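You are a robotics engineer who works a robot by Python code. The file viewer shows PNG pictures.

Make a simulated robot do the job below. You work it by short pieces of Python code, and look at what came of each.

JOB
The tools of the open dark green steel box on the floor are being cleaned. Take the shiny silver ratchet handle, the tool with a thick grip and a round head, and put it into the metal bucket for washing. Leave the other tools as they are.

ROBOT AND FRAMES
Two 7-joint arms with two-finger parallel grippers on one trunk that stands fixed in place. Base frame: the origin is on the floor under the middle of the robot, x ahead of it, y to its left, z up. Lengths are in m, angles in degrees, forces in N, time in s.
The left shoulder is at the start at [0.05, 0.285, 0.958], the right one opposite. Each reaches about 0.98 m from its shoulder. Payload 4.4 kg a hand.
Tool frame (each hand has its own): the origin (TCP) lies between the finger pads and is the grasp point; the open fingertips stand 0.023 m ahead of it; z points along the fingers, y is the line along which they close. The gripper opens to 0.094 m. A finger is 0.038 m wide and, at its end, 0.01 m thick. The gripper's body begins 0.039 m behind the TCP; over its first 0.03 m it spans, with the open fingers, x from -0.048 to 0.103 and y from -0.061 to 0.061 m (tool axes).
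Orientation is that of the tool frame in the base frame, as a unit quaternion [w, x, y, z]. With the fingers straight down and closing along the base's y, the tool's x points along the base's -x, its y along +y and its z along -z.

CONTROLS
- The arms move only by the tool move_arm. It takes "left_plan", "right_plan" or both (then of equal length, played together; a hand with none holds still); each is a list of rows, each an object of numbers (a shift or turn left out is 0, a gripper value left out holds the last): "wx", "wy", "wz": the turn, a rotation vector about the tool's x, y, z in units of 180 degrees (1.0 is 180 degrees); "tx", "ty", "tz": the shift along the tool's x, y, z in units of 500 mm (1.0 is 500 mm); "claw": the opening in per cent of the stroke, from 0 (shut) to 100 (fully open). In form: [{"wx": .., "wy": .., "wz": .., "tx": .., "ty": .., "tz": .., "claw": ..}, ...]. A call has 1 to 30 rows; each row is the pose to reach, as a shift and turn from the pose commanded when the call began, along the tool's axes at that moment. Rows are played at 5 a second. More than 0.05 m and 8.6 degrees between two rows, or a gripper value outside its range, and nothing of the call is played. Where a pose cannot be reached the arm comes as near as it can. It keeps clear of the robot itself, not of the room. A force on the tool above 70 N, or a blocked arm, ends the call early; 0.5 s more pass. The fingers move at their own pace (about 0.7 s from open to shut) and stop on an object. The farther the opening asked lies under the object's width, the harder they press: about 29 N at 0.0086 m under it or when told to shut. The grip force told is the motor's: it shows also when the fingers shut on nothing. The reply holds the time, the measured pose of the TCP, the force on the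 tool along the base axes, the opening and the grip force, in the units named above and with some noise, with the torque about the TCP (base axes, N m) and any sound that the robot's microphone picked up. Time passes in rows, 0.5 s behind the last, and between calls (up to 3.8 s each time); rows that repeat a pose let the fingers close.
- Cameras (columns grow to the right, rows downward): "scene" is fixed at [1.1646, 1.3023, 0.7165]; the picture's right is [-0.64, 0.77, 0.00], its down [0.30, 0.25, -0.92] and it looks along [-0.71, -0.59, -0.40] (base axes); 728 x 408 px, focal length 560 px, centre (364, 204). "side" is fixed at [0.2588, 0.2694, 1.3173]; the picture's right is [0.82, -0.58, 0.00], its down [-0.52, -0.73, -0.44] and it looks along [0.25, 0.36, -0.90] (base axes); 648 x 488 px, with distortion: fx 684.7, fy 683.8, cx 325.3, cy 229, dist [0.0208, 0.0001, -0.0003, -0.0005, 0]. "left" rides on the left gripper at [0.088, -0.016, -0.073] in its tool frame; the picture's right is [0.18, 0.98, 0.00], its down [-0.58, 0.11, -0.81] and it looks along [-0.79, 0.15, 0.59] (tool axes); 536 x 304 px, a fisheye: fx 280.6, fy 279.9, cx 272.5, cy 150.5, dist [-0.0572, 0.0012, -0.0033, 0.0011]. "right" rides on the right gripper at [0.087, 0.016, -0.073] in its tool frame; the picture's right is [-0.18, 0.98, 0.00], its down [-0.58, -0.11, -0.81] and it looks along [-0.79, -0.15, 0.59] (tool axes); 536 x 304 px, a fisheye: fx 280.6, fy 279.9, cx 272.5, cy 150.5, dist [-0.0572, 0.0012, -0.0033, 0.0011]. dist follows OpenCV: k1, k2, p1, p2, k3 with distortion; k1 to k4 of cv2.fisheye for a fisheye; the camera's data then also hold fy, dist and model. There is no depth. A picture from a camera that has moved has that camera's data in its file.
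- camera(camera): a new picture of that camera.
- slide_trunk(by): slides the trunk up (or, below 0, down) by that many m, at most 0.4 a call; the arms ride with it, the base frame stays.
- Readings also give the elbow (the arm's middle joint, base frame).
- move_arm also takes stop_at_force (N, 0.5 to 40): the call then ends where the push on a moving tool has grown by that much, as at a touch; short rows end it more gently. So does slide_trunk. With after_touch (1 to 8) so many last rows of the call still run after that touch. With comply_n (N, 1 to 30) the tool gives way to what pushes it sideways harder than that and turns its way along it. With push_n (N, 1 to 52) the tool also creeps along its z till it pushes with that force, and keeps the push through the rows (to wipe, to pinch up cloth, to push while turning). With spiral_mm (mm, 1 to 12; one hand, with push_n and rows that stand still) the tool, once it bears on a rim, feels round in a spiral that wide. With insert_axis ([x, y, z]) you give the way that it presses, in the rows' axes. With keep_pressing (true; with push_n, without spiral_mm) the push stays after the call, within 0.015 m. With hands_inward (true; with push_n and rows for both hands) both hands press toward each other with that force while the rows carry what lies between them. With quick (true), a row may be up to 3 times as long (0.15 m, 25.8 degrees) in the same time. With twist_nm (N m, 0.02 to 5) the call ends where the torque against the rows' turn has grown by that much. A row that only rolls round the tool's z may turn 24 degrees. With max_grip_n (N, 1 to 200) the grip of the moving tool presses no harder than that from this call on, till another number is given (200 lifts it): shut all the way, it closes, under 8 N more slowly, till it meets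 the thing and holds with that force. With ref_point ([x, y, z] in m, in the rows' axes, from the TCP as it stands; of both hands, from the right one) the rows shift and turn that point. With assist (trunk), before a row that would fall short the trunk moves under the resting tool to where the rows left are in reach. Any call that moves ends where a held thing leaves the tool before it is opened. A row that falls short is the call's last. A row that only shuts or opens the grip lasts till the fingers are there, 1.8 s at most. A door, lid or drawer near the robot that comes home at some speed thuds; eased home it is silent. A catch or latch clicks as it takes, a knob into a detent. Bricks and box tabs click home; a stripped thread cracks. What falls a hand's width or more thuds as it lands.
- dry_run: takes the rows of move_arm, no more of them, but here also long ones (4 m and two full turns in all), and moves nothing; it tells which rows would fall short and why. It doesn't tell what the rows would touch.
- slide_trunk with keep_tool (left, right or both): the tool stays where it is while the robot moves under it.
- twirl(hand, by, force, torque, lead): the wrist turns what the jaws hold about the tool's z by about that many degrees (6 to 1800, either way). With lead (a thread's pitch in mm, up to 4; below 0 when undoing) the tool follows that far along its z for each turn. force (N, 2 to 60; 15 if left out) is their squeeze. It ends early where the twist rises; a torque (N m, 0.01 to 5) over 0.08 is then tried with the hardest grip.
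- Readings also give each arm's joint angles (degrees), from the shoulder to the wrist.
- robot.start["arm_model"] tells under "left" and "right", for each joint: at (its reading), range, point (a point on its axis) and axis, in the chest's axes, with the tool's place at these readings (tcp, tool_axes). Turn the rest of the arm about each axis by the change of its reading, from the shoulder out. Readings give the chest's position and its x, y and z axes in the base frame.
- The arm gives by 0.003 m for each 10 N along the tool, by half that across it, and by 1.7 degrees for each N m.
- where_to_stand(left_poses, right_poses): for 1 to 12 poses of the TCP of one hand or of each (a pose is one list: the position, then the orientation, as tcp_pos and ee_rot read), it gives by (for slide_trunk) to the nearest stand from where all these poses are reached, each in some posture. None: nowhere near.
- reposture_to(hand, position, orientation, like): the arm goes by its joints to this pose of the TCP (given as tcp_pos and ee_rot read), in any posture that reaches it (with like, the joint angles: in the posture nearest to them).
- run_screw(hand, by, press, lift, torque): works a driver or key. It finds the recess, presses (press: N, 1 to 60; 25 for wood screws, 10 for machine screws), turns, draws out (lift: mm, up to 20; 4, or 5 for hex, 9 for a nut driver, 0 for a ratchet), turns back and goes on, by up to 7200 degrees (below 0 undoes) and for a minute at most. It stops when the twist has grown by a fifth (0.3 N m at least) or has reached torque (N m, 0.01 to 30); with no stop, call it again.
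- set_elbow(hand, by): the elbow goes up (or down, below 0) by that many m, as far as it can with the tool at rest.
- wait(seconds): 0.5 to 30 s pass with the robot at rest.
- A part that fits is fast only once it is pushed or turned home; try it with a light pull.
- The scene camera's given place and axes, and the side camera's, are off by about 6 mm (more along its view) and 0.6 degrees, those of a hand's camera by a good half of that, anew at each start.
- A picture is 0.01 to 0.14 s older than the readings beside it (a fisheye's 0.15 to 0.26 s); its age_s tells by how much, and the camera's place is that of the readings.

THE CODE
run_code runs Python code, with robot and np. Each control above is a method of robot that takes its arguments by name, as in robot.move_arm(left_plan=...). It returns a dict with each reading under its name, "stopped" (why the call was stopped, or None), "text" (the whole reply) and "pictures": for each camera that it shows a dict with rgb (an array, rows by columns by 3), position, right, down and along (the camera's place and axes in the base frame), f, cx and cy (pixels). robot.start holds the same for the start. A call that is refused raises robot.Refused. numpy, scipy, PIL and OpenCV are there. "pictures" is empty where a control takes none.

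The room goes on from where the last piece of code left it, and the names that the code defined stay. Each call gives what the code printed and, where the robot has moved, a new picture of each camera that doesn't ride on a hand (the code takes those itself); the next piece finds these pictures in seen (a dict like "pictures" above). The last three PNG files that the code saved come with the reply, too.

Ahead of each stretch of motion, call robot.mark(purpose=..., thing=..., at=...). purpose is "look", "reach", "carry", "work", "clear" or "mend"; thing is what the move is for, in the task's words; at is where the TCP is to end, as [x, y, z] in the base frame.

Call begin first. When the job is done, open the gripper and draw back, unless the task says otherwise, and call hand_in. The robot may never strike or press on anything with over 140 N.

Request:
begin()

```text
The code runs in /workdir/runs/start0.
clock: 0.0
left_tcp_pos: [0.3055, 0.4098, 0.5052]
left_ee_rot: [0.0, -0.001, 1.0, 0.0]
left_wrist_force: [0.1, 0.1, 0.0]
left_wrist_torque: [0.06, 0.0, 0.02]
left_opening: 0.0942
left_grasp_force: 0.2
left_joint angles: [-23.3, 53.0, -9.4, 126.2, 41.4, -85.1, 33.6]
left_elbow: [-0.0297, 0.6183, 0.7151]
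right_tcp_pos: [0.5111, 0.0096, 0.4918]
right_ee_rot: [-0.001, 0.0, 1.0, 0.0]
right_wrist_force: [0.5, 0.3, -0.2]
right_wrist_torque: [0.02, 0.03, -0.01]
right_opening: 0.0941
right_grasp_force: 0.0
right_joint angles: [45.7, 12.4, -75.4, 86.3, -133.1, 89.5, -111.7]
right_elbow: [0.3488, -0.3569, 0.6717]
trunk travel left (down, up): [-0.037, 0.527]
chest position: [-0.0006, 0.0006, 0.9574]
chest axes: [[1.0, 0.0, 0.0], [0.0, 1.0, 0.0], [0.0, 0.0, 1.0]]
at 0 s; pictures: scene, side
```

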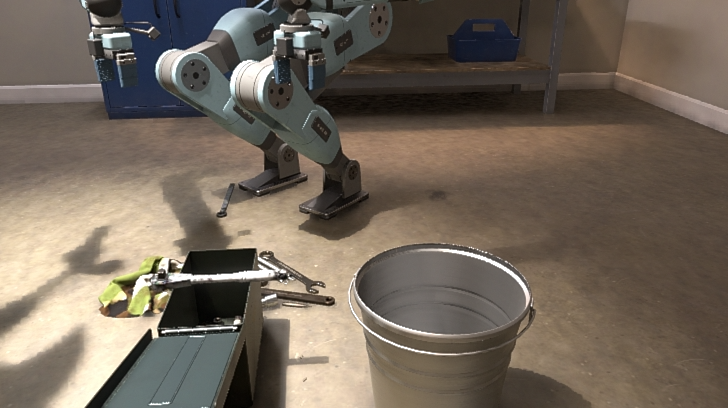

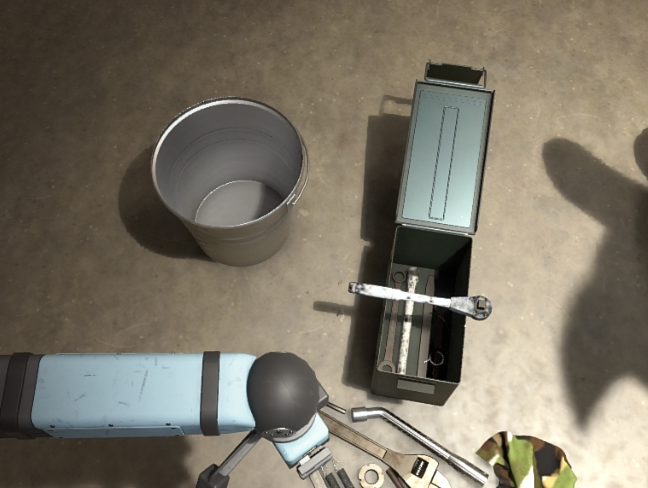

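```python
from PIL import Image
import cv2
print(robot.start.keys())
P=robot.start['pictures']
for k,v in P.items():
    print(k,{a:(b if a!='rgb' else b.shape) for a,b in v.items()})
def crop(p,box,s,name):
    im=Image.fromarray(p['rgb']).crop(box)
    im=im.resize((im.width*s,im.height*s),Image.BICUBIC); im.save(name)
crop(P['side'],(330,210,520,420),5,'a.png')
crop(P['scene'],(120,220,350,370),5,'b.png')
print(robot.start['arm_model'])
```

```text
dict_keys(['stopped', 'text', 'clock', 'left_tcp_pos', 'left_ee_rot', 'left_wrist_force', 'left_wrist_torque', 'left_opening', 'left_grasp_force', 'left_joint angles', 'left_elbow', 'right_tcp_pos', 'right_ee_rot', 'right_wrist_force', 'right_wrist_torque', 'right_opening', 'right_grasp_force', 'right_joint angles', 'right_elbow', 'trunk travel left (down, up)', 'chest position', 'chest axes', 'pictures', 'arm_model'])
scene {'position': array([1.1646, 1.3023, 0.7165]), 'right': array([-0.6373,  0.7706,  0.    ]), 'down': array([ 0.3043,  0.2517, -0.9187]), 'along': array([-0.7079, -0.5855, -0.395 ]), 'f': 560.5, 'cx': 364.0, 'cy': 204.0, 'age_s': 0.115, 'rgb': (408, 728, 3)}
right {'position': array([0.4227, 0.0261, 0.5659]), 'right': array([1.854e-01, 9.826e-01, 7.000e-04]), 'down': array([ 0.5823, -0.1103,  0.8055]), 'along': array([ 0.7915, -0.1489, -0.5926]), 'f': 280.6, 'cx': 272.5, 'cy': 150.5, 'fy': 279.9, 'dist': array([-0.0572,  0.0012, -0.0033,  0.0011]), 'model': 'fisheye', 'age_s': 0.203, 'rgb': (304, 536, 3)}
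left {'position': array([0.2165, 0.3939, 0.5764]), 'right': array([-1.846e-01,  9.828e-01,  7.000e-04]), 'down': array([0.5805, 0.1084, 0.807 ]), 'along': array([ 0.7931,  0.1494, -0.5905]), 'f': 280.6, 'cx': 272.5, 'cy': 150.5, 'fy': 279.9, 'dist': array([-0.0572,  0.0012, -0.0033,  0.0011]), 'model': 'fisheye', 'age_s': 0.184, 'rgb': (304, 536, 3)}
side {'position': array([0.2588, 0.2694, 1.3173]), 'right': array([ 0.8178, -0.5756,  0.    ]), 'down': array([-0.5173, -0.735 , -0.4384]), 'along': array([ 0.2523,  0.3585, -0.8988]), 'f': 684.7, 'cx': 325.3, 'cy': 229.0, 'fy': 683.8, 'dist': array([ 0.0208,  0.0001, -0.0003, -0.0005,  0.    ]), 'model': 'radial', 'age_s': 0.107, 'rgb': (488, 648, 3)}
{'left': {'at': [-23.28, 53.02, -9.42, 126.18, 41.43, -85.1, 33.59], 'range': [[-66.0, 170.0], [-23.0, 147.0], [-147.0, 147.0], [2.0, 144.0], [-164.0, 164.0], [-115.0, 115.0], [-172.0, 172.0]], 'point': [[0.05, 0.2094, 0.0], [0.05, 0.285, 0.0], [0.02, 0.3857, -0.0696], [-0.0328, 0.6185, -0.2423], [0.0797, 0.5597, -0.2681], [0.3055, 0.4099, -0.2914], [0.3055, 0.4099, -0.3464]], 'axis': [[0.0, -1.0, 0.0], [0.9186, 0.0, -0.3953], [0.2378, -0.7988, 0.5526], [-0.4618, -0.5934, -0.6592], [-0.8301, 0.5511, 0.0854], [-0.5531, -0.8331, 0.0], [0.0001, 0.0, 1.0]], 'slides': [False, False, False, False, False, False, False], 'tcp': [0.3055, 0.4099, -0.4534], 'tool_axes': [[-1.0, -0.0002, 0.0001], [-0.0002, 1.0, 0.0], [-0.0001, 0.0, -1.0]]}, 'right': {'at': [45.66, 12.42, -75.35, 86.34, -133.12, 89.54, -111.66], 'range': [[-66.0, 170.0], [-23.0, 147.0], [-147.0, 147.0], [2.0, 144.0], [-164.0, 164.0], [-115.0, 115.0], [-172.0, 172.0]], 'point': [[0.05, -0.2094, 0.0], [0.05, -0.285, 0.0], [0.138, -0.3121, -0.086], [0.3499, -0.3564, -0.286], [0.4107, -0.243, -0.3007], [0.5111, 0.0098, -0.3029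], [0.5111, 0.0098, -0.3579]], 'axis': [[0.0, -1.0, 0.0], [-0.699, 0.0, -0.7152], [0.6984, -0.215, -0.6826], [0.6374, -0.2469, 0.7299], [0.3694, 0.9292, -0.0082], [-0.9293, 0.3694, -0.0001], [0.0, -0.0002, -1.0]], 'slides': [False, False, False, False, False, False, False], 'tcp': [0.5111, 0.0097, -0.4649], 'tool_axes': [[-1.0, 0.0004, 0.0], [0.0004, 1.0, -0.0002], [0.0, -0.0002, -1.0]]}}
at 0 s; pictures: a.png, b.png
```

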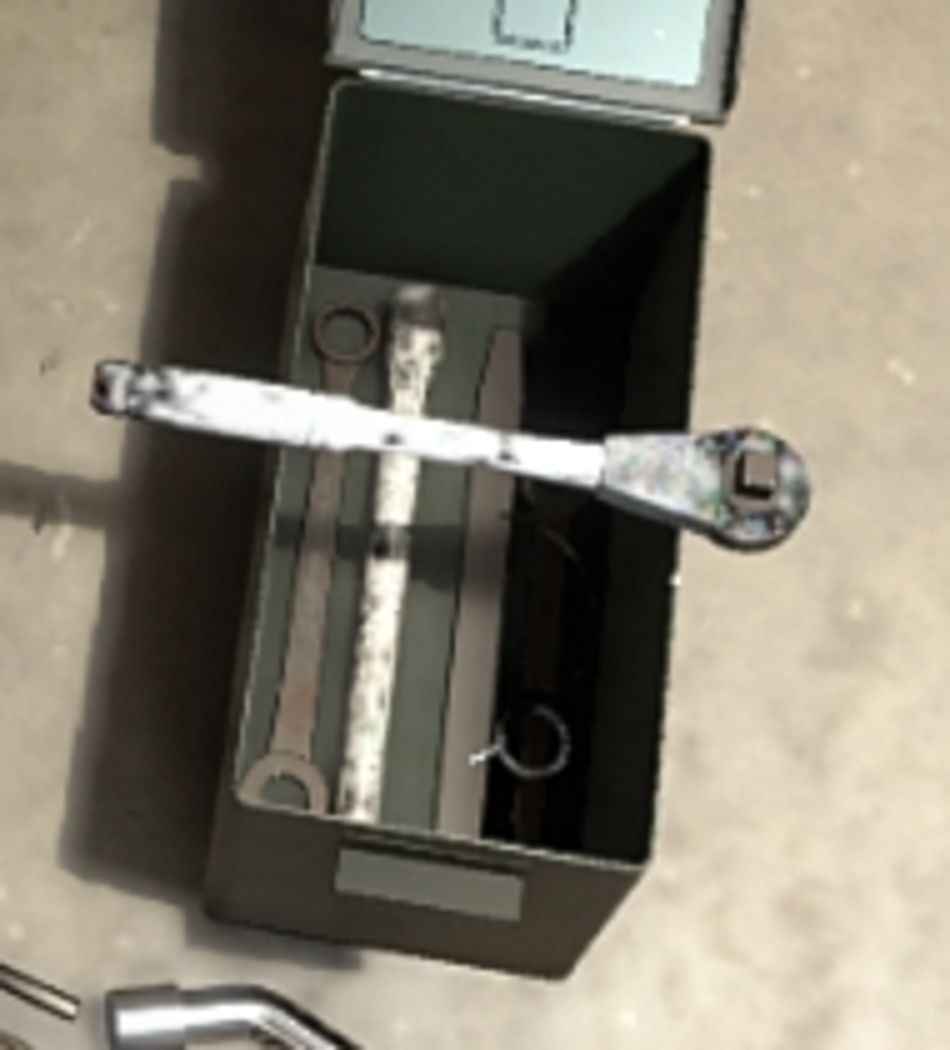

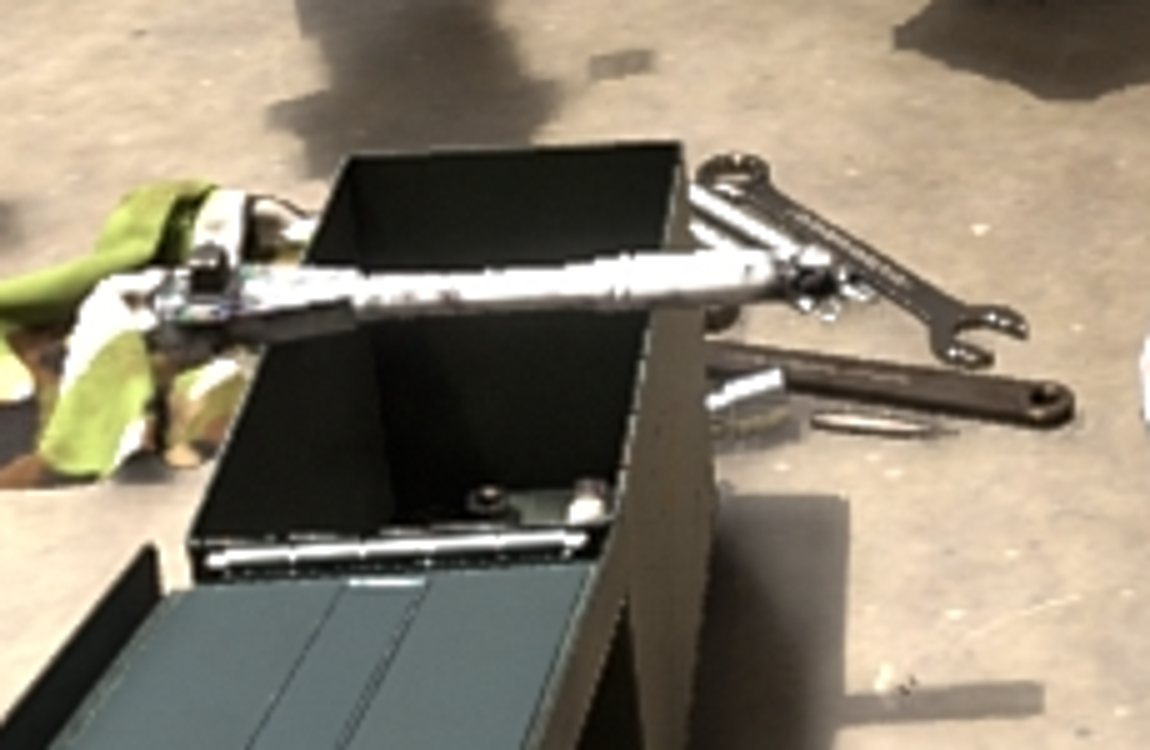

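```python
from scipy.spatial.transform import Rotation as Rot
from scipy.optimize import least_squares
np.set_printoptions(precision=4,suppress=True)
def KD(p):
    return np.array([[p['f'],0,p['cx']],[0,p.get('fy',p['f']),p['cy']],[0,0,1.]])
def ray(p,uv):
    K=KD(p); pt=np.array([[uv]],float)
    m=p.get('model')
    if m=='fisheye': n=cv2.fisheye.undistortPoints(pt,K,np.array(p['dist'],float))[0,0]
    elif m=='radial': n=cv2.undistortPoints(pt,K,np.array(p['dist'],float))[0,0]
    else: n=[(uv[0]-p['cx'])/p['f'],(uv[1]-p['cy'])/p['f']]
    d=n[0]*p['right']+n[1]*p['down']+p['along']
    return np.array(p['position']),d/np.linalg.norm(d)
def proj(p,X):
    X=np.atleast_2d(X).astype(float)-p['position']
    C=np.stack([X@p['right'],X@p['down'],X@p['along']],1)
    K=KD(p);m=p.get('model')
    if m=='fisheye': u=cv2.fisheye.projectPoints(C[None],np.zeros(3),np.zeros(3),K,np.array(p['dist'],float))[0][0]
    else: u=cv2.projectPoints(C,np.zeros(3),np.zeros(3),K,np.array(p.get('dist',np.zeros(5)),float))[0][:,0]
    return u
def tri(*obs):
    A=np.zeros((3,3));b=np.zeros(3);rs=[]
    for p,uv in obs:
        o,d=ray(p,uv);M=np.eye(3)-np.outer(d,d);A+=M;b+=M@o;rs.append((o,M))
    X=np.linalg.solve(A,b)
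    return X,[float(np.linalg.norm(M@(X-o))) for o,M in rs]
def onz(p,uv,z):
    o,d=ray(p,uv);return o+d*(z-o[2])/d[2]
S,C=P['side'],P['scene']
a=lambda x,y:(330+x/5-.5,210+y/5-.5)
b=lambda x,y:(120+x/5-.5,220+y/5-.5)
pairs={'square top':(a(760,468),b(208,256)),'butt':(a(95,386),b(838,272)),'neck':(a(605,462),b(358,290)),
'boxNL':(a(236,800),b(682,143)),'boxNR':(a(650,866),b(347,157)),'boxFL':(a(335,80),b(610,520)),'boxFR':(a(712,138),b(190,545))}
for k,(u,v) in pairs.items(): print(k,*tri((S,u),(C,v)))
crop(S,(135,80,325,280),5,'a.png');crop(C,(335,230,550,408),5,'b.png')
im=np.vstack([P['left']['rgb'],P['right']['rgb']]);Image.fromarray(im).resize((1072,1216),Image.BICUBIC).save('c.png')
```

```text
square top [0.7113 0.4442 0.198 ] [0.00015534945644095198, 0.00015534945644093279]
butt [0.5477 0.6057 0.1778] [0.0014521338679983127, 0.0014521338679982397]
neck [0.6749 0.4802 0.1806] [0.0006942239547551572, 0.0006942239547552153]
boxNL [0.5015 0.4602 0.165 ] [0.0012799173716955383, 0.0012799173716955012]
boxNR [0.6008 0.3628 0.166 ] [0.00011630277901279761, 0.00011630277901281413]
boxFL [0.6962 0.6553 0.169 ] [0.002419725769524869, 0.0024197257695249036]
boxFR [0.7938 0.5576 0.1683] [0.0003521848343605414, 0.0003521848343604549]
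at 0 s; pictures: a.png, b.png, c.png
```

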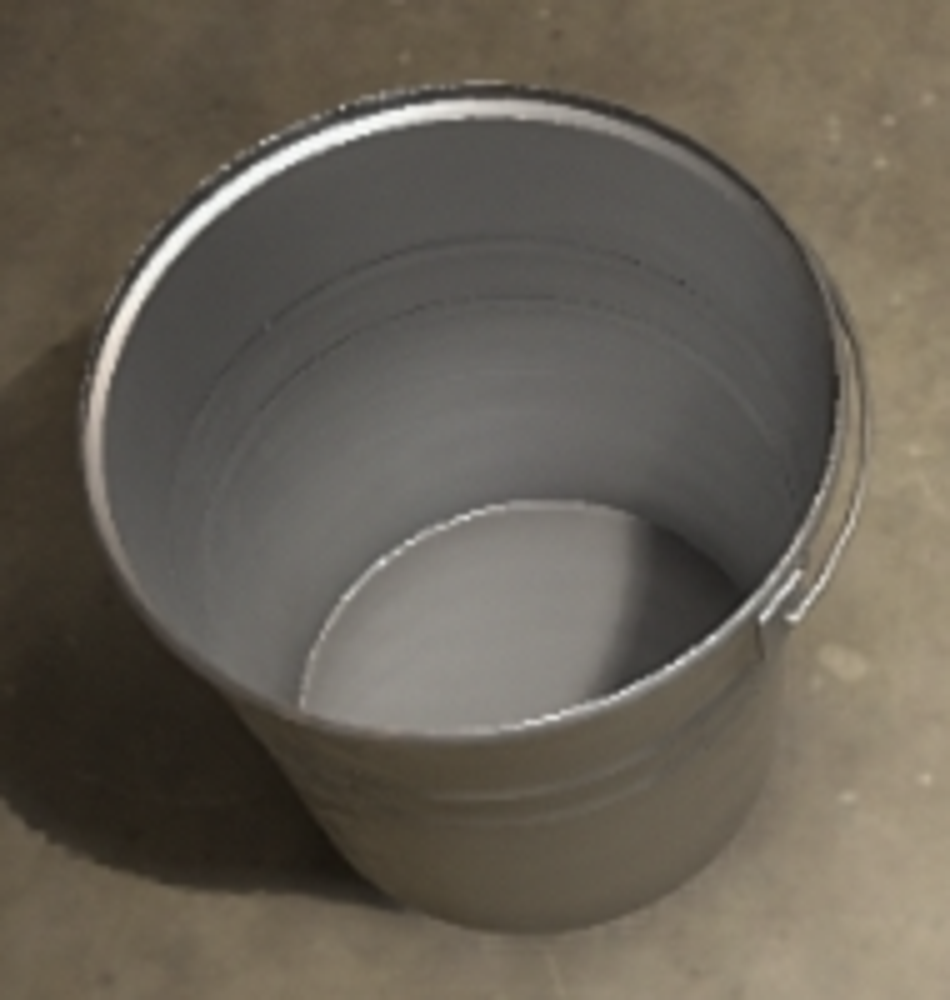

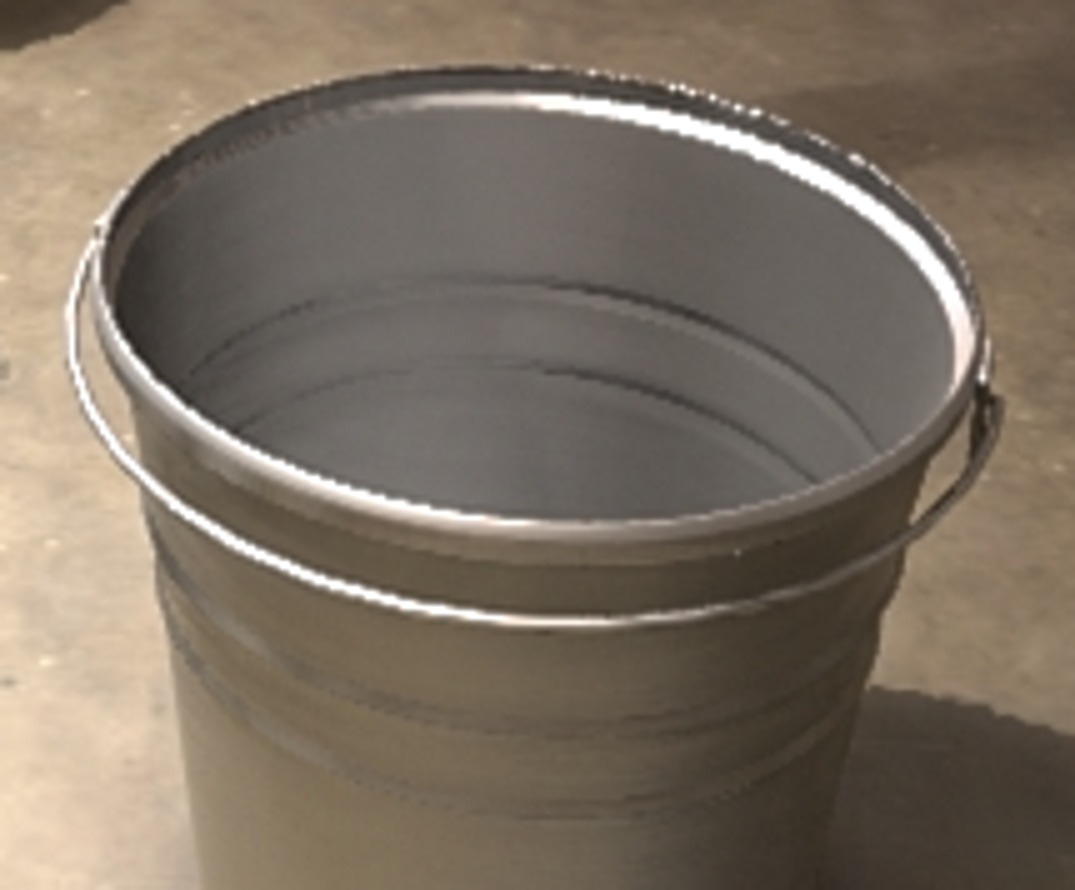

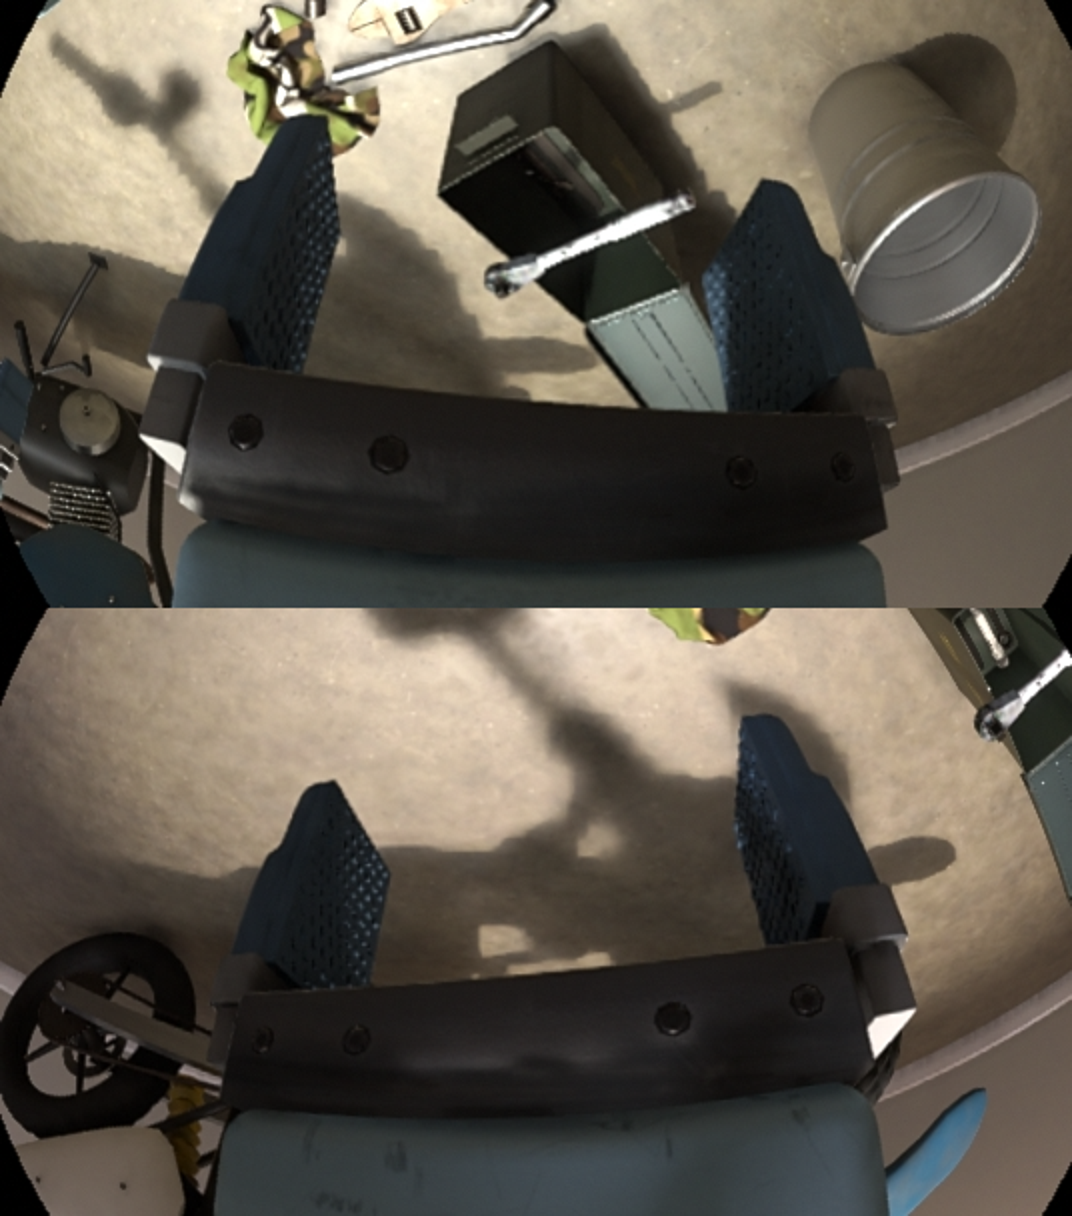

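```python
a2=lambda x,y:(135+x/5-.5,80+y/5-.5)
b2=lambda x,y:(335+x/5-.5,230+y/5-.5)
L=P['left']
rimS=[a2(*q) for q in [(480,81),(300,118),(160,228),(82,420),(110,560),(215,683),(420,745),(620,710),(760,612),(838,400),(800,250),(660,122)]]
rimC=[b2(*q) for q in [(480,66),(300,95),(150,172),(96,270),(135,400),(300,500),(560,547),(800,518),(930,450),(984,330),(900,185),(700,95)]]
rimL=[(x/2-.5,y/2-.5) for x,y in [(990,171),(1030,186),(1041,220),(1020,275),(960,322),(905,333),(862,318),(852,285),(880,230),(930,187)]]
def res(x,sets):
    r=[]
    for p,pts in sets:
        for uv in pts:
            X=onz(p,uv,x[2]); r.append(np.hypot(*(X[:2]-x[:2]))-x[3])
    return r
for sets in ([(S,rimS),(C,rimC)],[(S,rimS),(C,rimC),(L,rimL)]):
    f=least_squares(res,[.45,.85,.25,.13],args=(sets,));print(f.x,np.std(f.fun))
# floor circle
fl=[a2(*q) for q in [(302,700),(320,635),(380,563),(460,517),(540,500),(620,510),(690,545),(738,585)]]
for z in (0,.01,.02,.03):
    f=least_squares(lambda x:res([x[0],x[1],z,x[2]] and np.array([x[0],x[1],z,x[2]]),[(S,fl)]),[.45,.85,.1]);print('inner floor',z,f.x,np.std(f.fun))
fo=[a2(*q) for q in [(400,903),(460,925),(530,934),(620,917),(700,866),(750,800)]]
f=least_squares(lambda x:res(np.array([x[0],x[1],0,x[2]]),[(S,fo)]),[.45,.85,.1]);print('outer',f.x)
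# ratchet outline
for n,q in {'butt':(95,386),'grip0':(170,392),'grip1':(340,421),'shaft':(450,442),'neck':(605,462),'headc':(750,488),'headend':(810,495),
 'gw0':(250,381),'gw1':(245,435),'sw0':(480,424),'sw1':(475,468),'hw0':(757,428),'hw1':(744,550)}.items(): print(n,onz(S,a(*q),.18))
print(proj(L,[[0.7113,0.4442,0.198],[0.5477,0.6057,0.1778],[0.6008,0.3628,0.166],[0.5015,0.4602,0.165]]))
crop(L,(200,40,380,180),6,'a.png')
```

```text
[0.4958 0.9117 0.2499 0.1404] 0.003244340200628571
[0.4965 0.9135 0.2522 0.1416] 0.005467463037203236
inner floor 0 [0.4936 0.9134 0.1025] 0.0005630065331269498
inner floor 0.01 [0.4918 0.9085 0.1018] 0.0005587325899610541
inner floor 0.02 [0.49   0.9036 0.101 ] 0.0005544586467958744
inner floor 0.03 [0.4883 0.8987 0.1002] 0.0005501847036308374
outer [0.4898 0.9097 0.1008]
butt [0.5461 0.606  0.18  ]
grip0 [0.5665 0.5889 0.18  ]
grip1 [0.6091 0.5455 0.18  ]
shaft [0.6359 0.517  0.18  ]
neck [0.6757 0.4799 0.18  ]
headc [0.711  0.4433 0.18  ]
headend [0.7265 0.4293 0.18  ]
gw0 [0.5922 0.5759 0.18  ]
gw1 [0.5785 0.5606 0.18  ]
sw0 [0.6488 0.5162 0.18  ]
sw1 [0.637  0.5044 0.18  ]
hw0 [0.7277 0.4589 0.18  ]
hw1 [0.6944 0.4273 0.18  ]
[[253.5552 144.8156]
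 [346.9305  96.6401]
 [221.3623  94.6372]
 [279.3929  61.126 ]]
at 0 s; pictures: a.png
```

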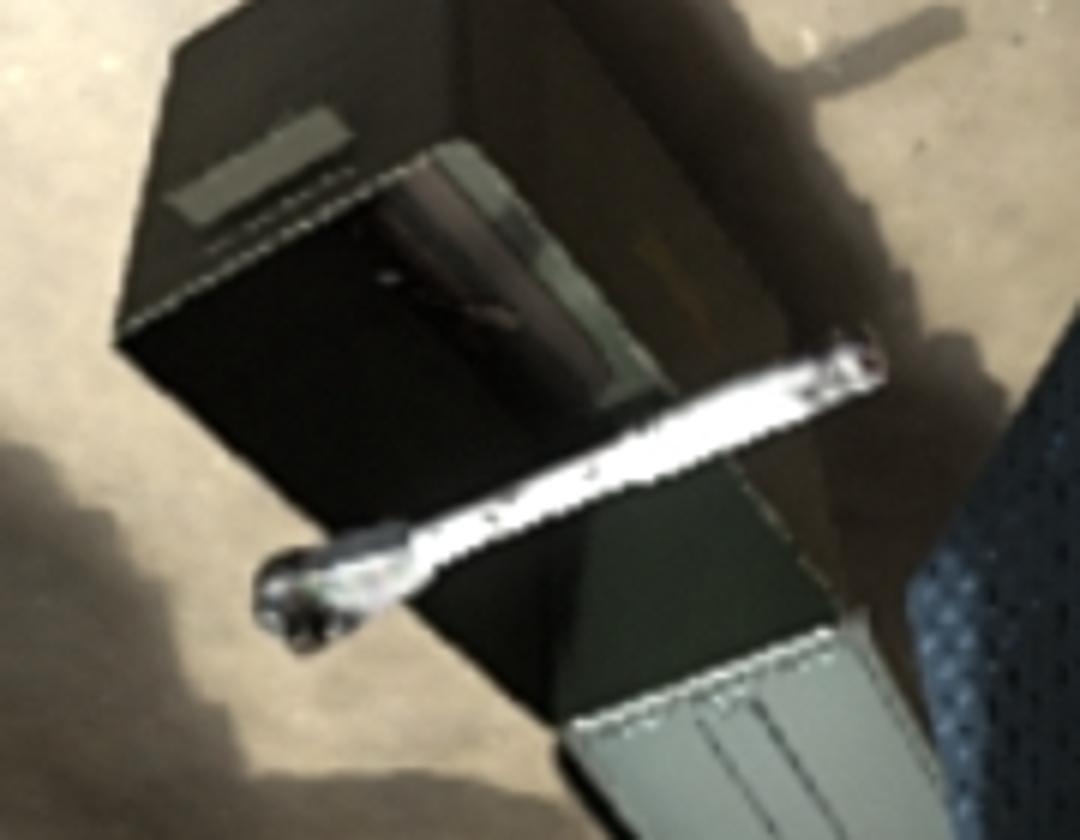

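```python
crop(C,(70,0,170,100),9,'a.png');crop(C,(250,0,350,100),9,'b.png');crop(S,(180,340,380,488),5,'c.png')
AM=robot.start['arm_model']['left']
at=np.array(AM['at']);PT=np.array(AM['point']);AX=np.array(AM['axis']);AX/=np.linalg.norm(AX,axis=1)[:,None];RG=np.array(AM['range'])
def fk(q,chest):
    R=np.eye(3);t=np.zeros(3);pts=[]
    for i in range(7):
        pts.append(R@PT[i]+t+chest)
        Ri=Rot.from_rotvec(AX[i]*np.radians(q[i]-at[i])).as_matrix()
        t=R@(PT[i]-Ri@PT[i])+t;R=R@Ri
    return R@np.array(AM['tcp'])+t+chest,R@np.array(AM['tool_axes']).T,np.array(pts)
ch=np.array(robot.start['chest position'])
for e in (2,5,8,10,15,20,25,30):
    q=at.copy();q[3]=e;p,R,pts=fk(q,ch);print(e,np.linalg.norm(pts[5]-pts[1]))
def quat(R):
    q=Rot.from_matrix(R).as_quat();return [float(q[3]),*map(float,q[:3])]
def mat(q): return Rot.from_quat([*q[1:],q[0]]).as_matrix()
Sh=np.array([.05,.285,.9204]);B=np.array([.494,.912,0])
er=(B-Sh)*[1,1,0];rho=np.linalg.norm(er);er/=rho;ez=np.array([0,0,1.]);et=np.cross(ez,er)
def Rb(d):
    d=np.radians(d);z=np.cos(d)*er-np.sin(d)*ez;x=np.sin(d)*er+np.cos(d)*ez
    return np.stack([x,np.cross(z,x),z],1)
for r,z in [(.73,.30),(.73,.28),(.73,.27),(.73,.26),(.73,.24),(.73,.2),(.70,.24),(.70,.23)]:
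    p=Sh*[1,1,0]+er*r+ez*z
    print(r,z,np.linalg.norm(p-Sh),robot.where_to_stand(left_poses=[[*map(float,p),*quat(Rb(43))]])['text'])
```

```text
2 0.8205222193640033
5 0.8209142674231641
8 0.8207440357468824
10 0.8203182121625182
15 0.8181615642699508
20 0.8144484364281818
25 0.8091859096790401
30 0.8023840202211213
0.73 0.3 0.958016784821644 by: None
0.73 0.28 0.9710881319427193 by: None
0.73 0.27 0.9777116957467575 by: None
0.73 0.26 0.9843922795308789 by: None
0.73 0.24 0.9979199166265799 by: None
0.73 0.2 1.025610140355486 by: None
0.7 0.24 0.9761885883373151 by: None
0.7 0.23 0.9831847028915778 by: None
at 0 s; pictures: scene, side, a.png, b.png, c.png
```

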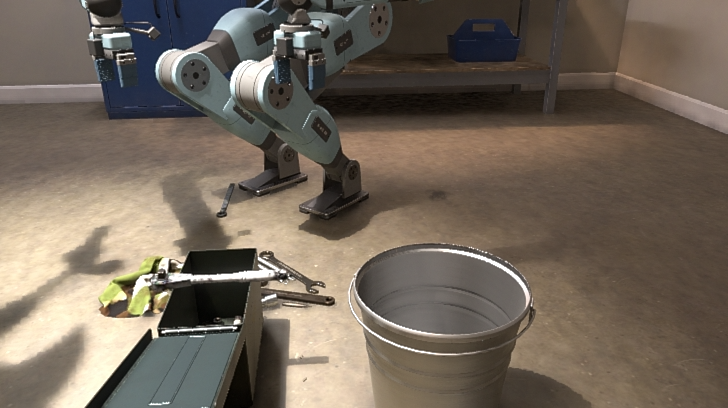

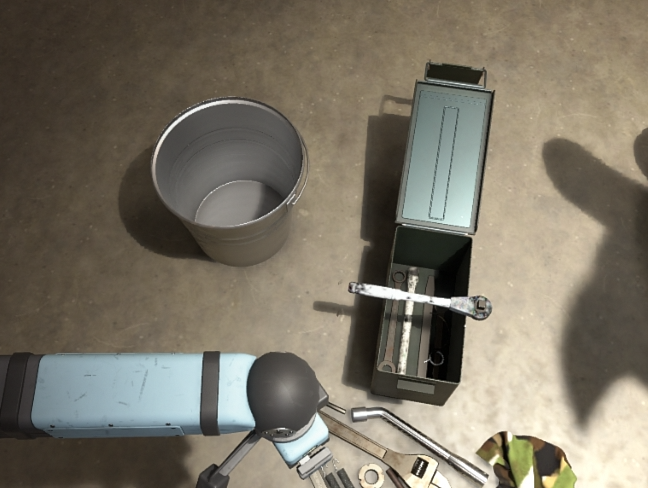

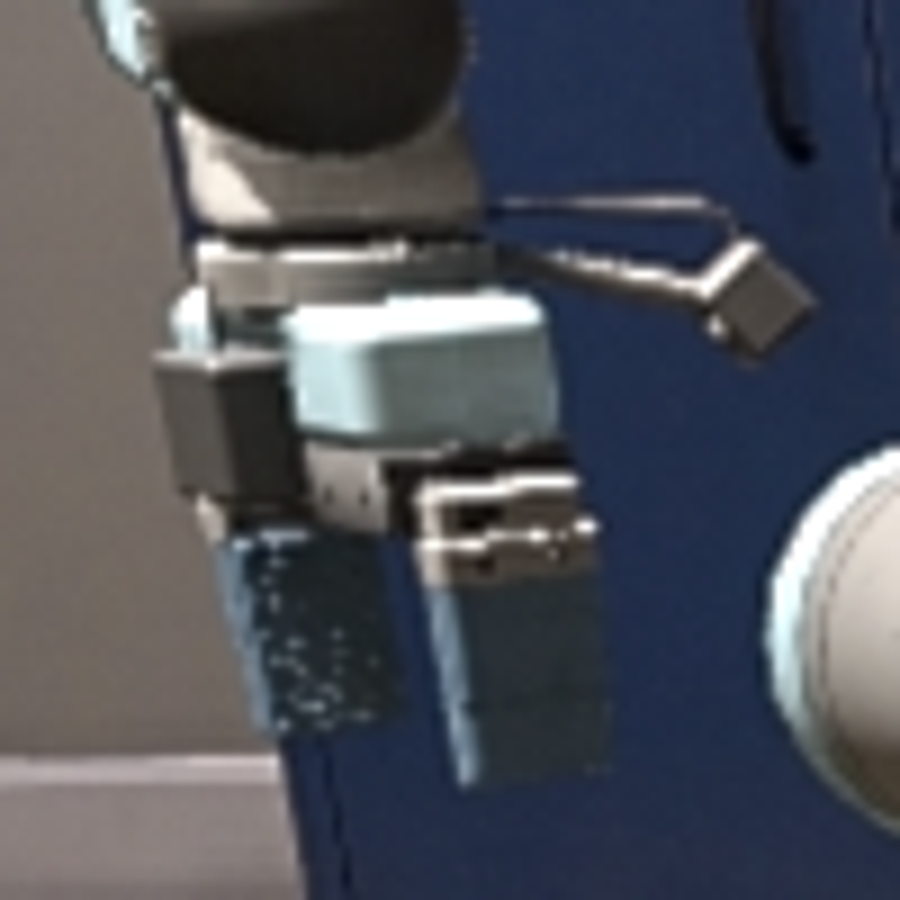

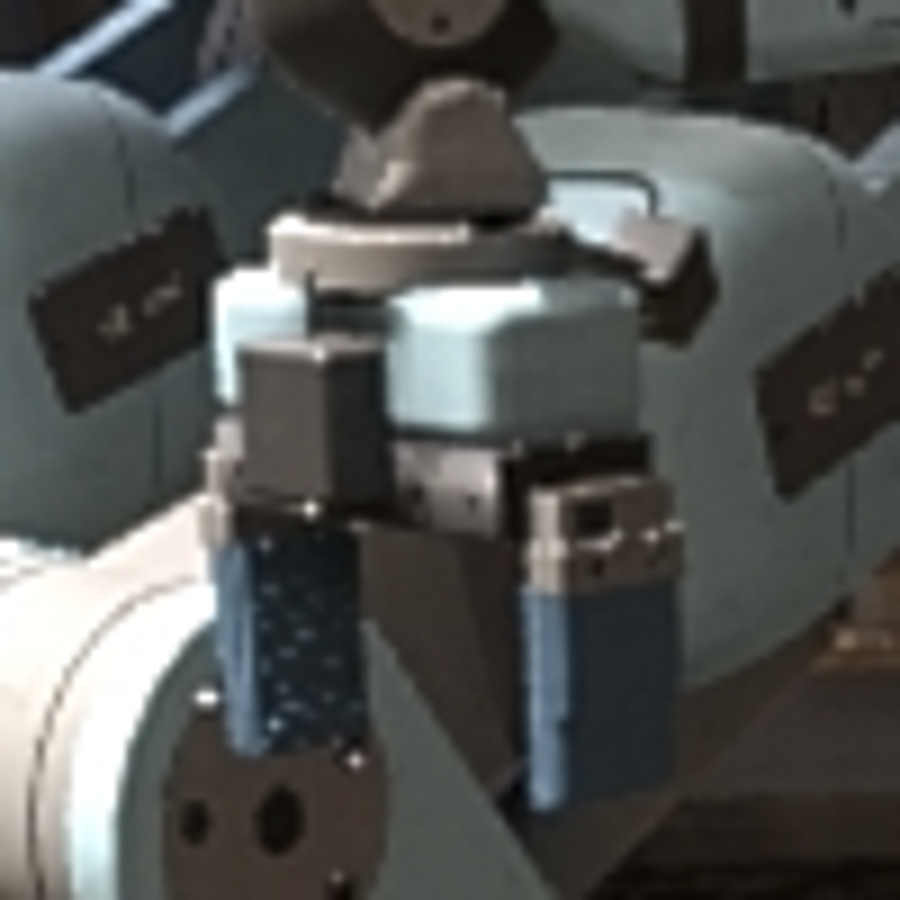

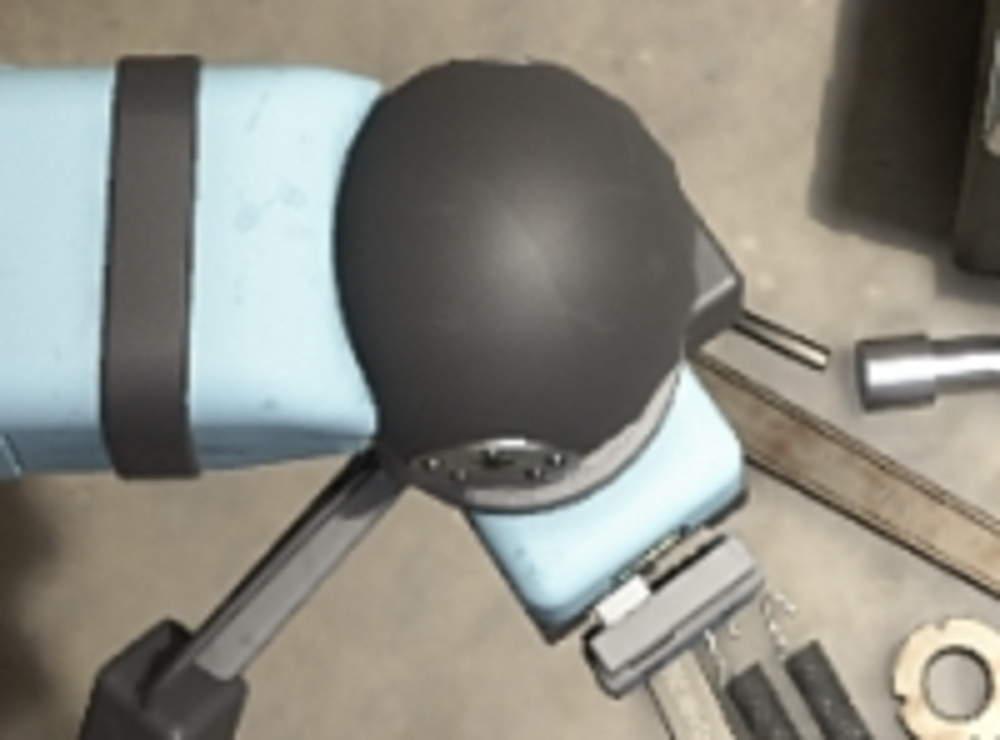

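```python
p0=np.array(robot.start['left_tcp_pos']);R0=mat(robot.start['left_ee_rot'])
def row(pc,Rc,p,R,claw=None):
    t=Rc.T@(p-pc)/.5;w=Rot.from_matrix(Rc.T@R).as_rotvec()/np.pi
    d=dict(tx=float(t[0]),ty=float(t[1]),tz=float(t[2]),wx=float(w[0]),wy=float(w[1]),wz=float(w[2]))
    if claw is not None:d['claw']=float(claw)
    return d
butt=np.array([.5465,.6058,.178]);hend=np.array([.7265,.4293,.178]);u=(hend-butt)/np.linalg.norm(hend-butt);v=np.cross(ez,u)
print(u,v)
def Rg(ang,roll,flip=False):
    # ang: angle between tool z and ratchet axis ; roll: lean about the ratchet axis
    an,ro=np.radians([ang,roll]);n=-np.cos(ro)*ez+np.sin(ro)*v
    z=np.cos(an)*u+np.sin(an)*n;x=-np.sin(an)*u+np.cos(an)*n
    if flip:x=-x
    return np.stack([x,np.cross(z,x),z],1)
for s,ang,ro in [(.035,80,37),(.035,65,35),(.035,55,35),(.035,90,0),(.14,80,35),(.14,90,0)]:
    p=butt+s*u;R=Rg(ang,ro)
    print(s,ang,ro,'wristdist',np.linalg.norm(p-.162*R[:,2]-Sh))
    print(robot.dry_run(left_plan=[row(p0,R0,p,R)])['text'])
    print(robot.where_to_stand(left_poses=[[*map(float,p),*quat(R)]])['text'])
for r,z in [(.73,.40),(.73,.35),(.73,.30),(.73,.27)]:
    p=Sh*[1,1,0]+er*r+ez*z;R=Rb(43)
    print(r,z,'wristdist',np.linalg.norm(p-.162*R[:,2]-Sh));print(robot.dry_run(left_plan=[row(p0,R0,p,R)])['text'])
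    print(robot.where_to_stand(left_poses=[[*map(float,p),*quat(R)]])['text'])
```

```text
[ 0.714  -0.7001  0.    ] [ 0.7001  0.714  -0.    ]
0.035 80 37 wristdist 0.7924317397577318
every row is in reach
by: None
0.035 65 35 wristdist 0.7992882445992782
left hand would fall short: row 1 (row 1: the arm is stretched; short by 0.009 m and 1.0 degrees; no clear posture reaches the last pose from here; with assist the robot looks for a place from which the rows are in reach)
by: None
0.035 55 35 wristdist 0.8107461036496567
left hand would fall short: row 1 (row 1: the arm is stretched; short by 0.019 m and 3.0 degrees; no clear posture reaches the last pose from here; with assist the robot looks for a place from which the rows are in reach)
by: None
0.035 90 0 wristdist 0.8346301486126477
left hand would fall short: row 1 (row 1: the arm is stretched; short by 0.041 m and 4.0 degrees; no clear posture reaches the last pose from here; with assist the robot looks for a place from which the rows are in reach)
by: None
0.14 80 35 wristdist 0.8173321303706786
left hand would fall short: row 1 (row 1: the arm is stretched; short by 0.026 m and 3.0 degrees; no clear posture reaches the last pose from here; with assist the robot looks for a place from which the rows are in reach)
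by: None
0.14 90 0 wristdist 0.8615467427207197
left hand would fall short: row 1 (row 1: the arm is stretched; short by 0.067 m and 6.0 degrees; no clear posture reaches the last pose from here; with assist the robot looks for a place from which the rows are in reach)
by: None
0.73 0.4 wristdist 0.7361989621034792
every row is in reach
by: 0.0
0.73 0.35 wristdist 0.7651670003138057
every row is in reach
by: None
0.73 0.3 wristdist 0.7962236902631163
every row is in reach
by: None
0.73 0.27 wristdist 0.8157616936804569
left hand would fall short: row 1 (row 1: the arm is stretched; short by 0.02 m and 5.0 degrees; no clear posture reaches the last pose from here; with assist the robot looks for a place from which the rows are in reach)
by: None
at 0 s; pictures: scene, side
```

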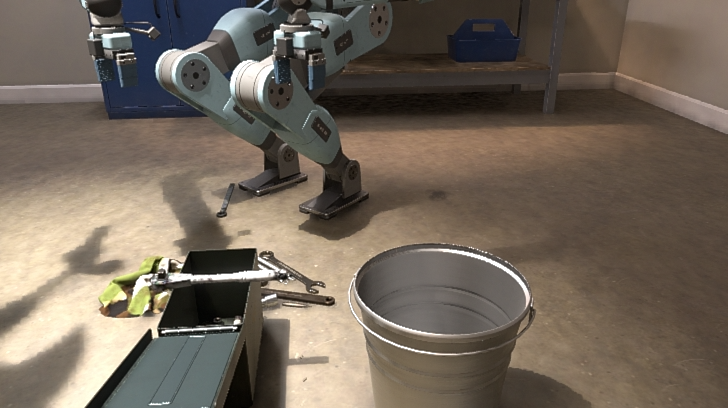

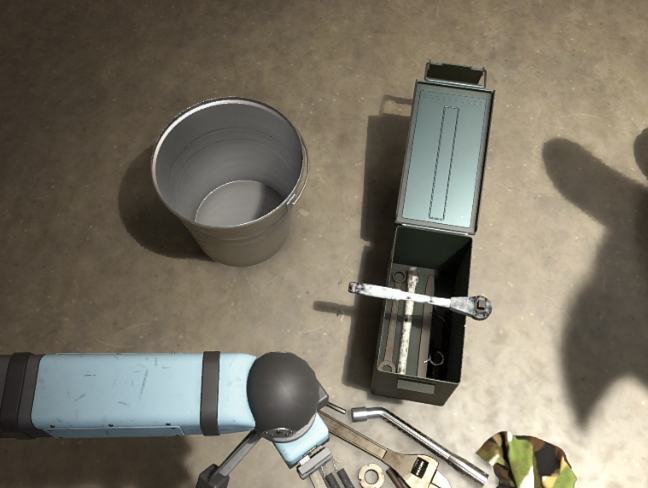

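```python
Sh0=np.array([.05,.285,.9574])
for el in (0,20,43,55):
  for D in (.79,.80,.81,.82,.83,.85):
    R=Rb(el);p=Sh0+R[:,2]*(D+.162)
    print(el,D,robot.dry_run(left_plan=[row(p0,R0,p,R)])['text'][:150])
```

```text
0 0.79 every row is in reach
0 0.8 every row is in reach
0 0.81 every row is in reach
0 0.82 every row is in reach
0 0.83 left hand would fall short: row 1 (row 1: the arm is stretched; short by 0.01 m and 1.0 degrees; no clear posture reaches the last pose from here; wit
0 0.85 left hand would fall short: row 1 (row 1: the arm is stretched; short by 0.034 m and 5.0 degrees; no clear posture reaches the last pose from here; wi
20 0.79 every row is in reach
20 0.8 every row is in reach
20 0.81 every row is in reach
20 0.82 every row is in reach
20 0.83 left hand would fall short: row 1 (row 1: the arm is stretched; short by 0.009 m and 2.0 degrees; no clear posture reaches the last pose from here; wi
20 0.85 left hand would fall short: row 1 (row 1: the arm is stretched; short by 0.033 m and 6.0 degrees; no clear posture reaches the last pose from here; wi
43 0.79 every row is in reach
43 0.8 every row is in reach
43 0.81 every row is in reach
43 0.82 every row is in reach
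43 0.83 left hand would fall short: row 1 (row 1: the arm is stretched; short by 0.009 m and 2.0 degrees; no clear posture reaches the last pose from here; wi
43 0.85 left hand would fall short: row 1 (row 1: the arm is stretched; short by 0.031 m and 7.0 degrees; no clear posture reaches the last pose from here; wi
55 0.79 every row is in reach
55 0.8 every row is in reach
55 0.81 every row is in reach
55 0.82 every row is in reach
55 0.83 left hand would fall short: row 1 (row 1: joint 4 at its end (1 is at the shoulder); short by 0.009 m and 2.0 degrees; no clear posture reaches the la
55 0.85 left hand would fall short: row 1 (row 1: joint 4 at its end (1 is at the shoulder); short by 0.03 m and 7.0 degrees; no clear posture reaches the las
at 0 s; pictures: scene, side
```

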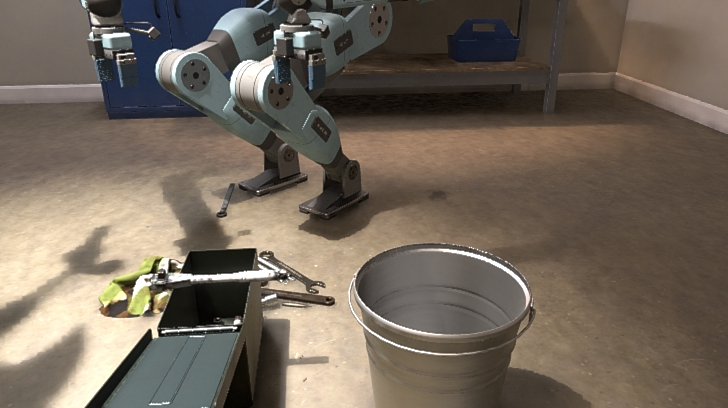

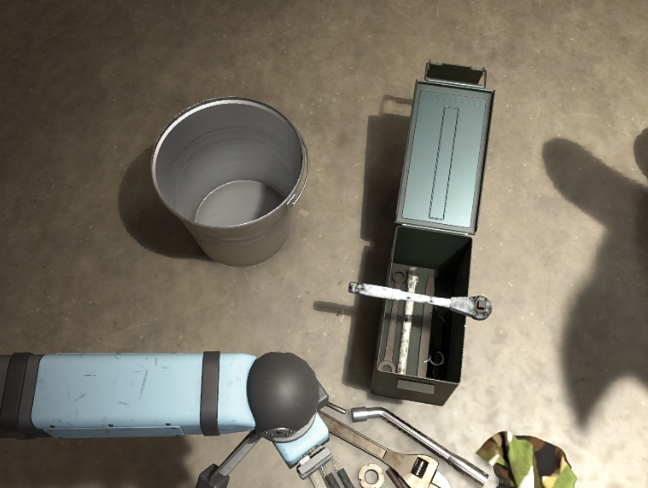

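```python
from scipy.spatial.transform import Slerp
from scipy.interpolate import CubicSpline
def boxpts(x,y,z,n=4):
    return np.array([[i,j,k] for i in np.linspace(*x,n) for j in np.linspace(*y,n) for k in np.linspace(*z,n)])
def handpts(op):
    h=op/2
    return np.vstack([boxpts((-.019,.019),(h,h+.012),(-.039,.023)),boxpts((-.019,.019),(-h-.012,-h),(-.039,.023)),
      boxpts((-.03,.03),(-.061,.061),(-.09,-.039),6),boxpts((-.048,-.03),(-.025,.025),(-.085,-.039),6),
      boxpts((.07,.112),(-.035,.005),(-.10,-.058)),boxpts((-.045,.045),(-.045,.045),(-.2,-.09),5)])
bo=np.array([.5015,.4602,0]);bl=np.array([.6962,.6553,0])-bo;BL=np.linalg.norm(bl);bl/=BL;bw=np.cross(bl,ez);BW=.139;BH=.168
def dbox(X,lid=True):
    q=np.stack([(X-bo)@bl,(X-bo)@bw,X[:,2]],1)
    lo=np.array([0,0,0]);hi=np.array([BL+(.33 if lid else 0),BW,BH])
    return np.linalg.norm(np.maximum(np.maximum(lo-q,q-hi),0),axis=1).min()
def dbucket(X):
    r=np.linalg.norm(X[:,:2]-B[:2],axis=1);Q=np.stack([r,X[:,2]],1)
    a_=np.array([.101,0]);b_=np.array([.131,.25]);t=np.clip((Q-a_)@(b_-a_)/np.sum((b_-a_)**2),0,1)
    d=np.linalg.norm(Q-a_-t[:,None]*(b_-a_),axis=1)
    return min(d.min(),(np.linalg.norm(Q-[.135,.249],axis=1)-.005).min())
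def ease(t): return .5-.5*np.cos(np.pi*t)
def bez(Ps,t):
    Ps=[np.array(p,float) for p in Ps]
    while len(Ps)>1: Ps=[(1-t)*p+t*q for p,q in zip(Ps[:-1],Ps[1:])]
    return Ps[0]
def slerp(Ra,Rb_,t): return Ra@Rot.from_rotvec(Rot.from_matrix(Ra.T@Rb_).as_rotvec()*t).as_matrix()
def steps(pc,Rc,poses):
    ps=[(pc,Rc)]+poses
    return max(np.linalg.norm(b[0]-a[0]) for a,b in zip(ps,ps[1:])),max(np.degrees(Rot.from_matrix(a[1].T@b[1]).magnitude()) for a,b in zip(ps,ps[1:]))
print('wall at s',((bo-butt)@bw)/(u@bw))
RG_=Rg(62,45);G=butt+.035*u
print('wrist',np.linalg.norm(G-.162*RG_[:,2]-Sh),'clear',dbox(handpts(.055)@RG_.T+G),dbucket(handpts(.055)@RG_.T+G))
PRE=G-.065*RG_[:,2]
def approach(pc,Rc,N=17):
    return [(bez([pc,PRE-.10*RG_[:,2],PRE],ease(i/N)),slerp(Rc,RG_,ease(i/N))) for i in range(1,N+1)]
pl=p0-[0,0,.037];poses=approach(pl,R0)
print(steps(pl,R0,poses),min(dbox(handpts(.094)@R.T+p) for p,R in poses),min(dbucket(handpts(.094)@R.T+p) for p,R in poses))
RB=Rb(35);PB=Sh*[1,1,0]+er*.727+ez*.268
seq=poses+[(G,RG_),(G+[0,0,.1],RG_),(G+[-.02,.05,.28],slerp(RG_,RB,.5)),(PB+[0,0,.26],RB),(PB+[0,0,.1],RB),(PB,RB)]
print(np.linalg.norm(PB-.162*RB[:,2]-Sh),np.degrees(Rot.from_matrix(RG_.T@RB).magnitude()))
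print(robot.dry_run(left_plan=[row(pl,R0,p,R) for p,R in seq])['text'])
for uv,y in (((232,82),.15),((157,70),-.15)):
    o,d=ray(C,uv);print('knee',o+d*(y-o[1])/d[1])
```

```text
wall at s 0.07099934714807334
wrist 0.8032635811837204 clear 0.008250419685975043 0.11531460211010951
(np.float64(0.03743061435509067), np.float64(6.901236671740883)) 0.03829548921647556 0.11711449909641752
0.816215611060815 92.55896224083497
every row is in reach
knee [0.2895 0.15   0.443 ]
knee [ 0.3133 -0.15    0.4427]
at 0 s; pictures: scene, side
```

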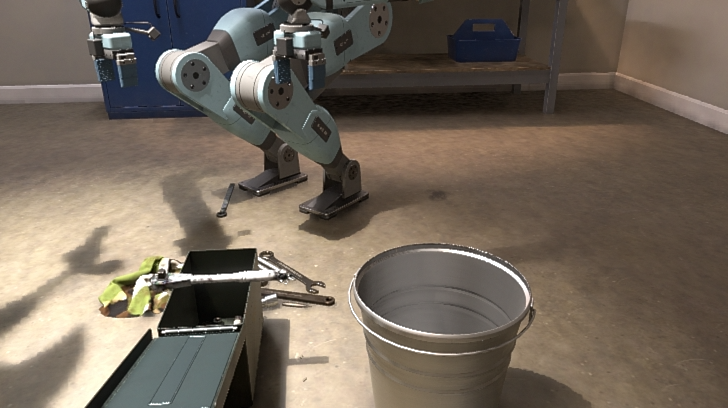

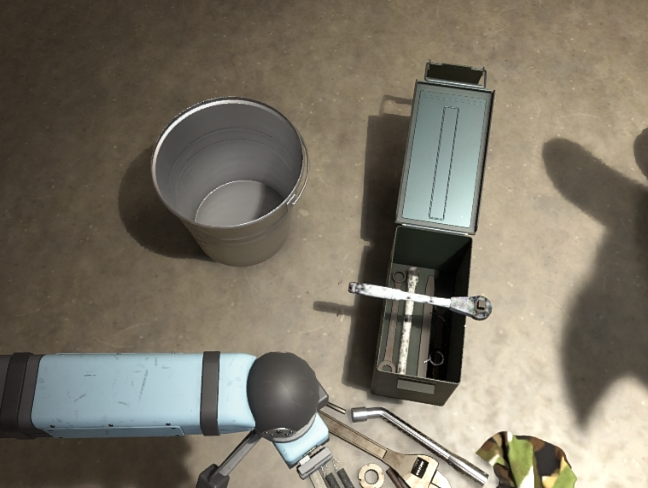

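```python
robot.mark(purpose='reach',thing='ratchet handle',at=[float(x) for x in G])
r=robot.slide_trunk(by=-0.037);print(r['text'])
if not r['stopped']:
    pc=np.array(r['left_tcp_pos']);Rc=mat(r['left_ee_rot'])
    poses=approach(pc,Rc)
    rows=[row(pc,Rc,p,R,100-40*min(1,(i+1)/12)) for i,(p,R) in enumerate(poses)]
    d=robot.dry_run(left_plan=rows)['text'];print(d)
    if 'every row' in d:
        r=robot.move_arm(left_plan=rows);print(r['text']);pc,Rc=poses[-1]
        L1=robot.camera(camera='left')['pictures']['left'];crop(L1,(0,0,536,304),2,'a.png')
```

```text
clock: 1.1
left_tcp_pos: [0.306, 0.4095, 0.4681]
left_ee_rot: [0.0, -0.001, 1.0, 0.0]
left_wrist_force: [0.1, 0.2, 0.1]
left_wrist_torque: [0.02, -0.01, -0.02]
left_opening: 0.0942
left_grasp_force: 0.1
left_joint angles: [-23.3, 53.1, -9.4, 126.3, 41.5, -85.1, 33.6]
left_elbow: [-0.0347, 0.6229, 0.6802]
right_tcp_pos: [0.5117, 0.0089, 0.4565]
right_ee_rot: [-0.001, 0.0, 1.0, 0.0]
right_wrist_force: [-1.0, -0.4, 0.7]
right_wrist_torque: [-0.04, -0.01, 0.03]
right_opening: 0.0941
right_grasp_force: 0.0
right_joint angles: [45.6, 12.5, -75.2, 86.4, -133.1, 89.6, -111.7]
right_elbow: [0.3514, -0.3581, 0.6357]
trunk travel left (down, up): [0.0, 0.563]
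chest position: [0.0003, -0.0004, 0.9213]
chest axes: [[1.0, 0.0, 0.0], [0.0, 1.0, 0.0], [0.0, 0.0, 1.0]]
every row is in reach
clock: 5.0
left_tcp_pos: [0.5214, 0.5721, 0.2182]
left_ee_rot: [0.346, 0.424, 0.795, 0.261]
left_wrist_force: [-0.5, 0.2, 0.3]
left_wrist_torque: [-0.01, 0.04, 0.01]
left_opening: 0.0557
left_grasp_force: 0.1
left_joint angles: [2.9, 33.8, -20.9, 55.4, -9.9, -3.7, -10.9]
left_elbow: [0.084, 0.5113, 0.5685]
right_tcp_pos: [0.511, 0.0098, 0.4562]
right_ee_rot: [-0.001, 0.0, 1.0, 0.0]
right_wrist_force: [-0.2, 0.4, 0.0]
right_wrist_torque: [0.0, 0.02, 0.02]
right_opening: 0.0941
right_grasp_force: 0.1
right_joint angles: [45.6, 12.4, -75.3, 86.3, -133.2, 89.6, -111.7]
right_elbow: [0.3506, -0.3547, 0.6316]
left joints allow a turn about the tool's z of: [260.0, -200.0]
trunk travel left (down, up): [0.0, 0.563]
chest position: [0.0003, -0.0004, 0.9213]
chest axes: [[1.0, 0.0, 0.0], [0.0, 1.0, 0.0], [0.0, 0.0, 1.0]]
at 5 s; pictures: scene, side, a.png
```

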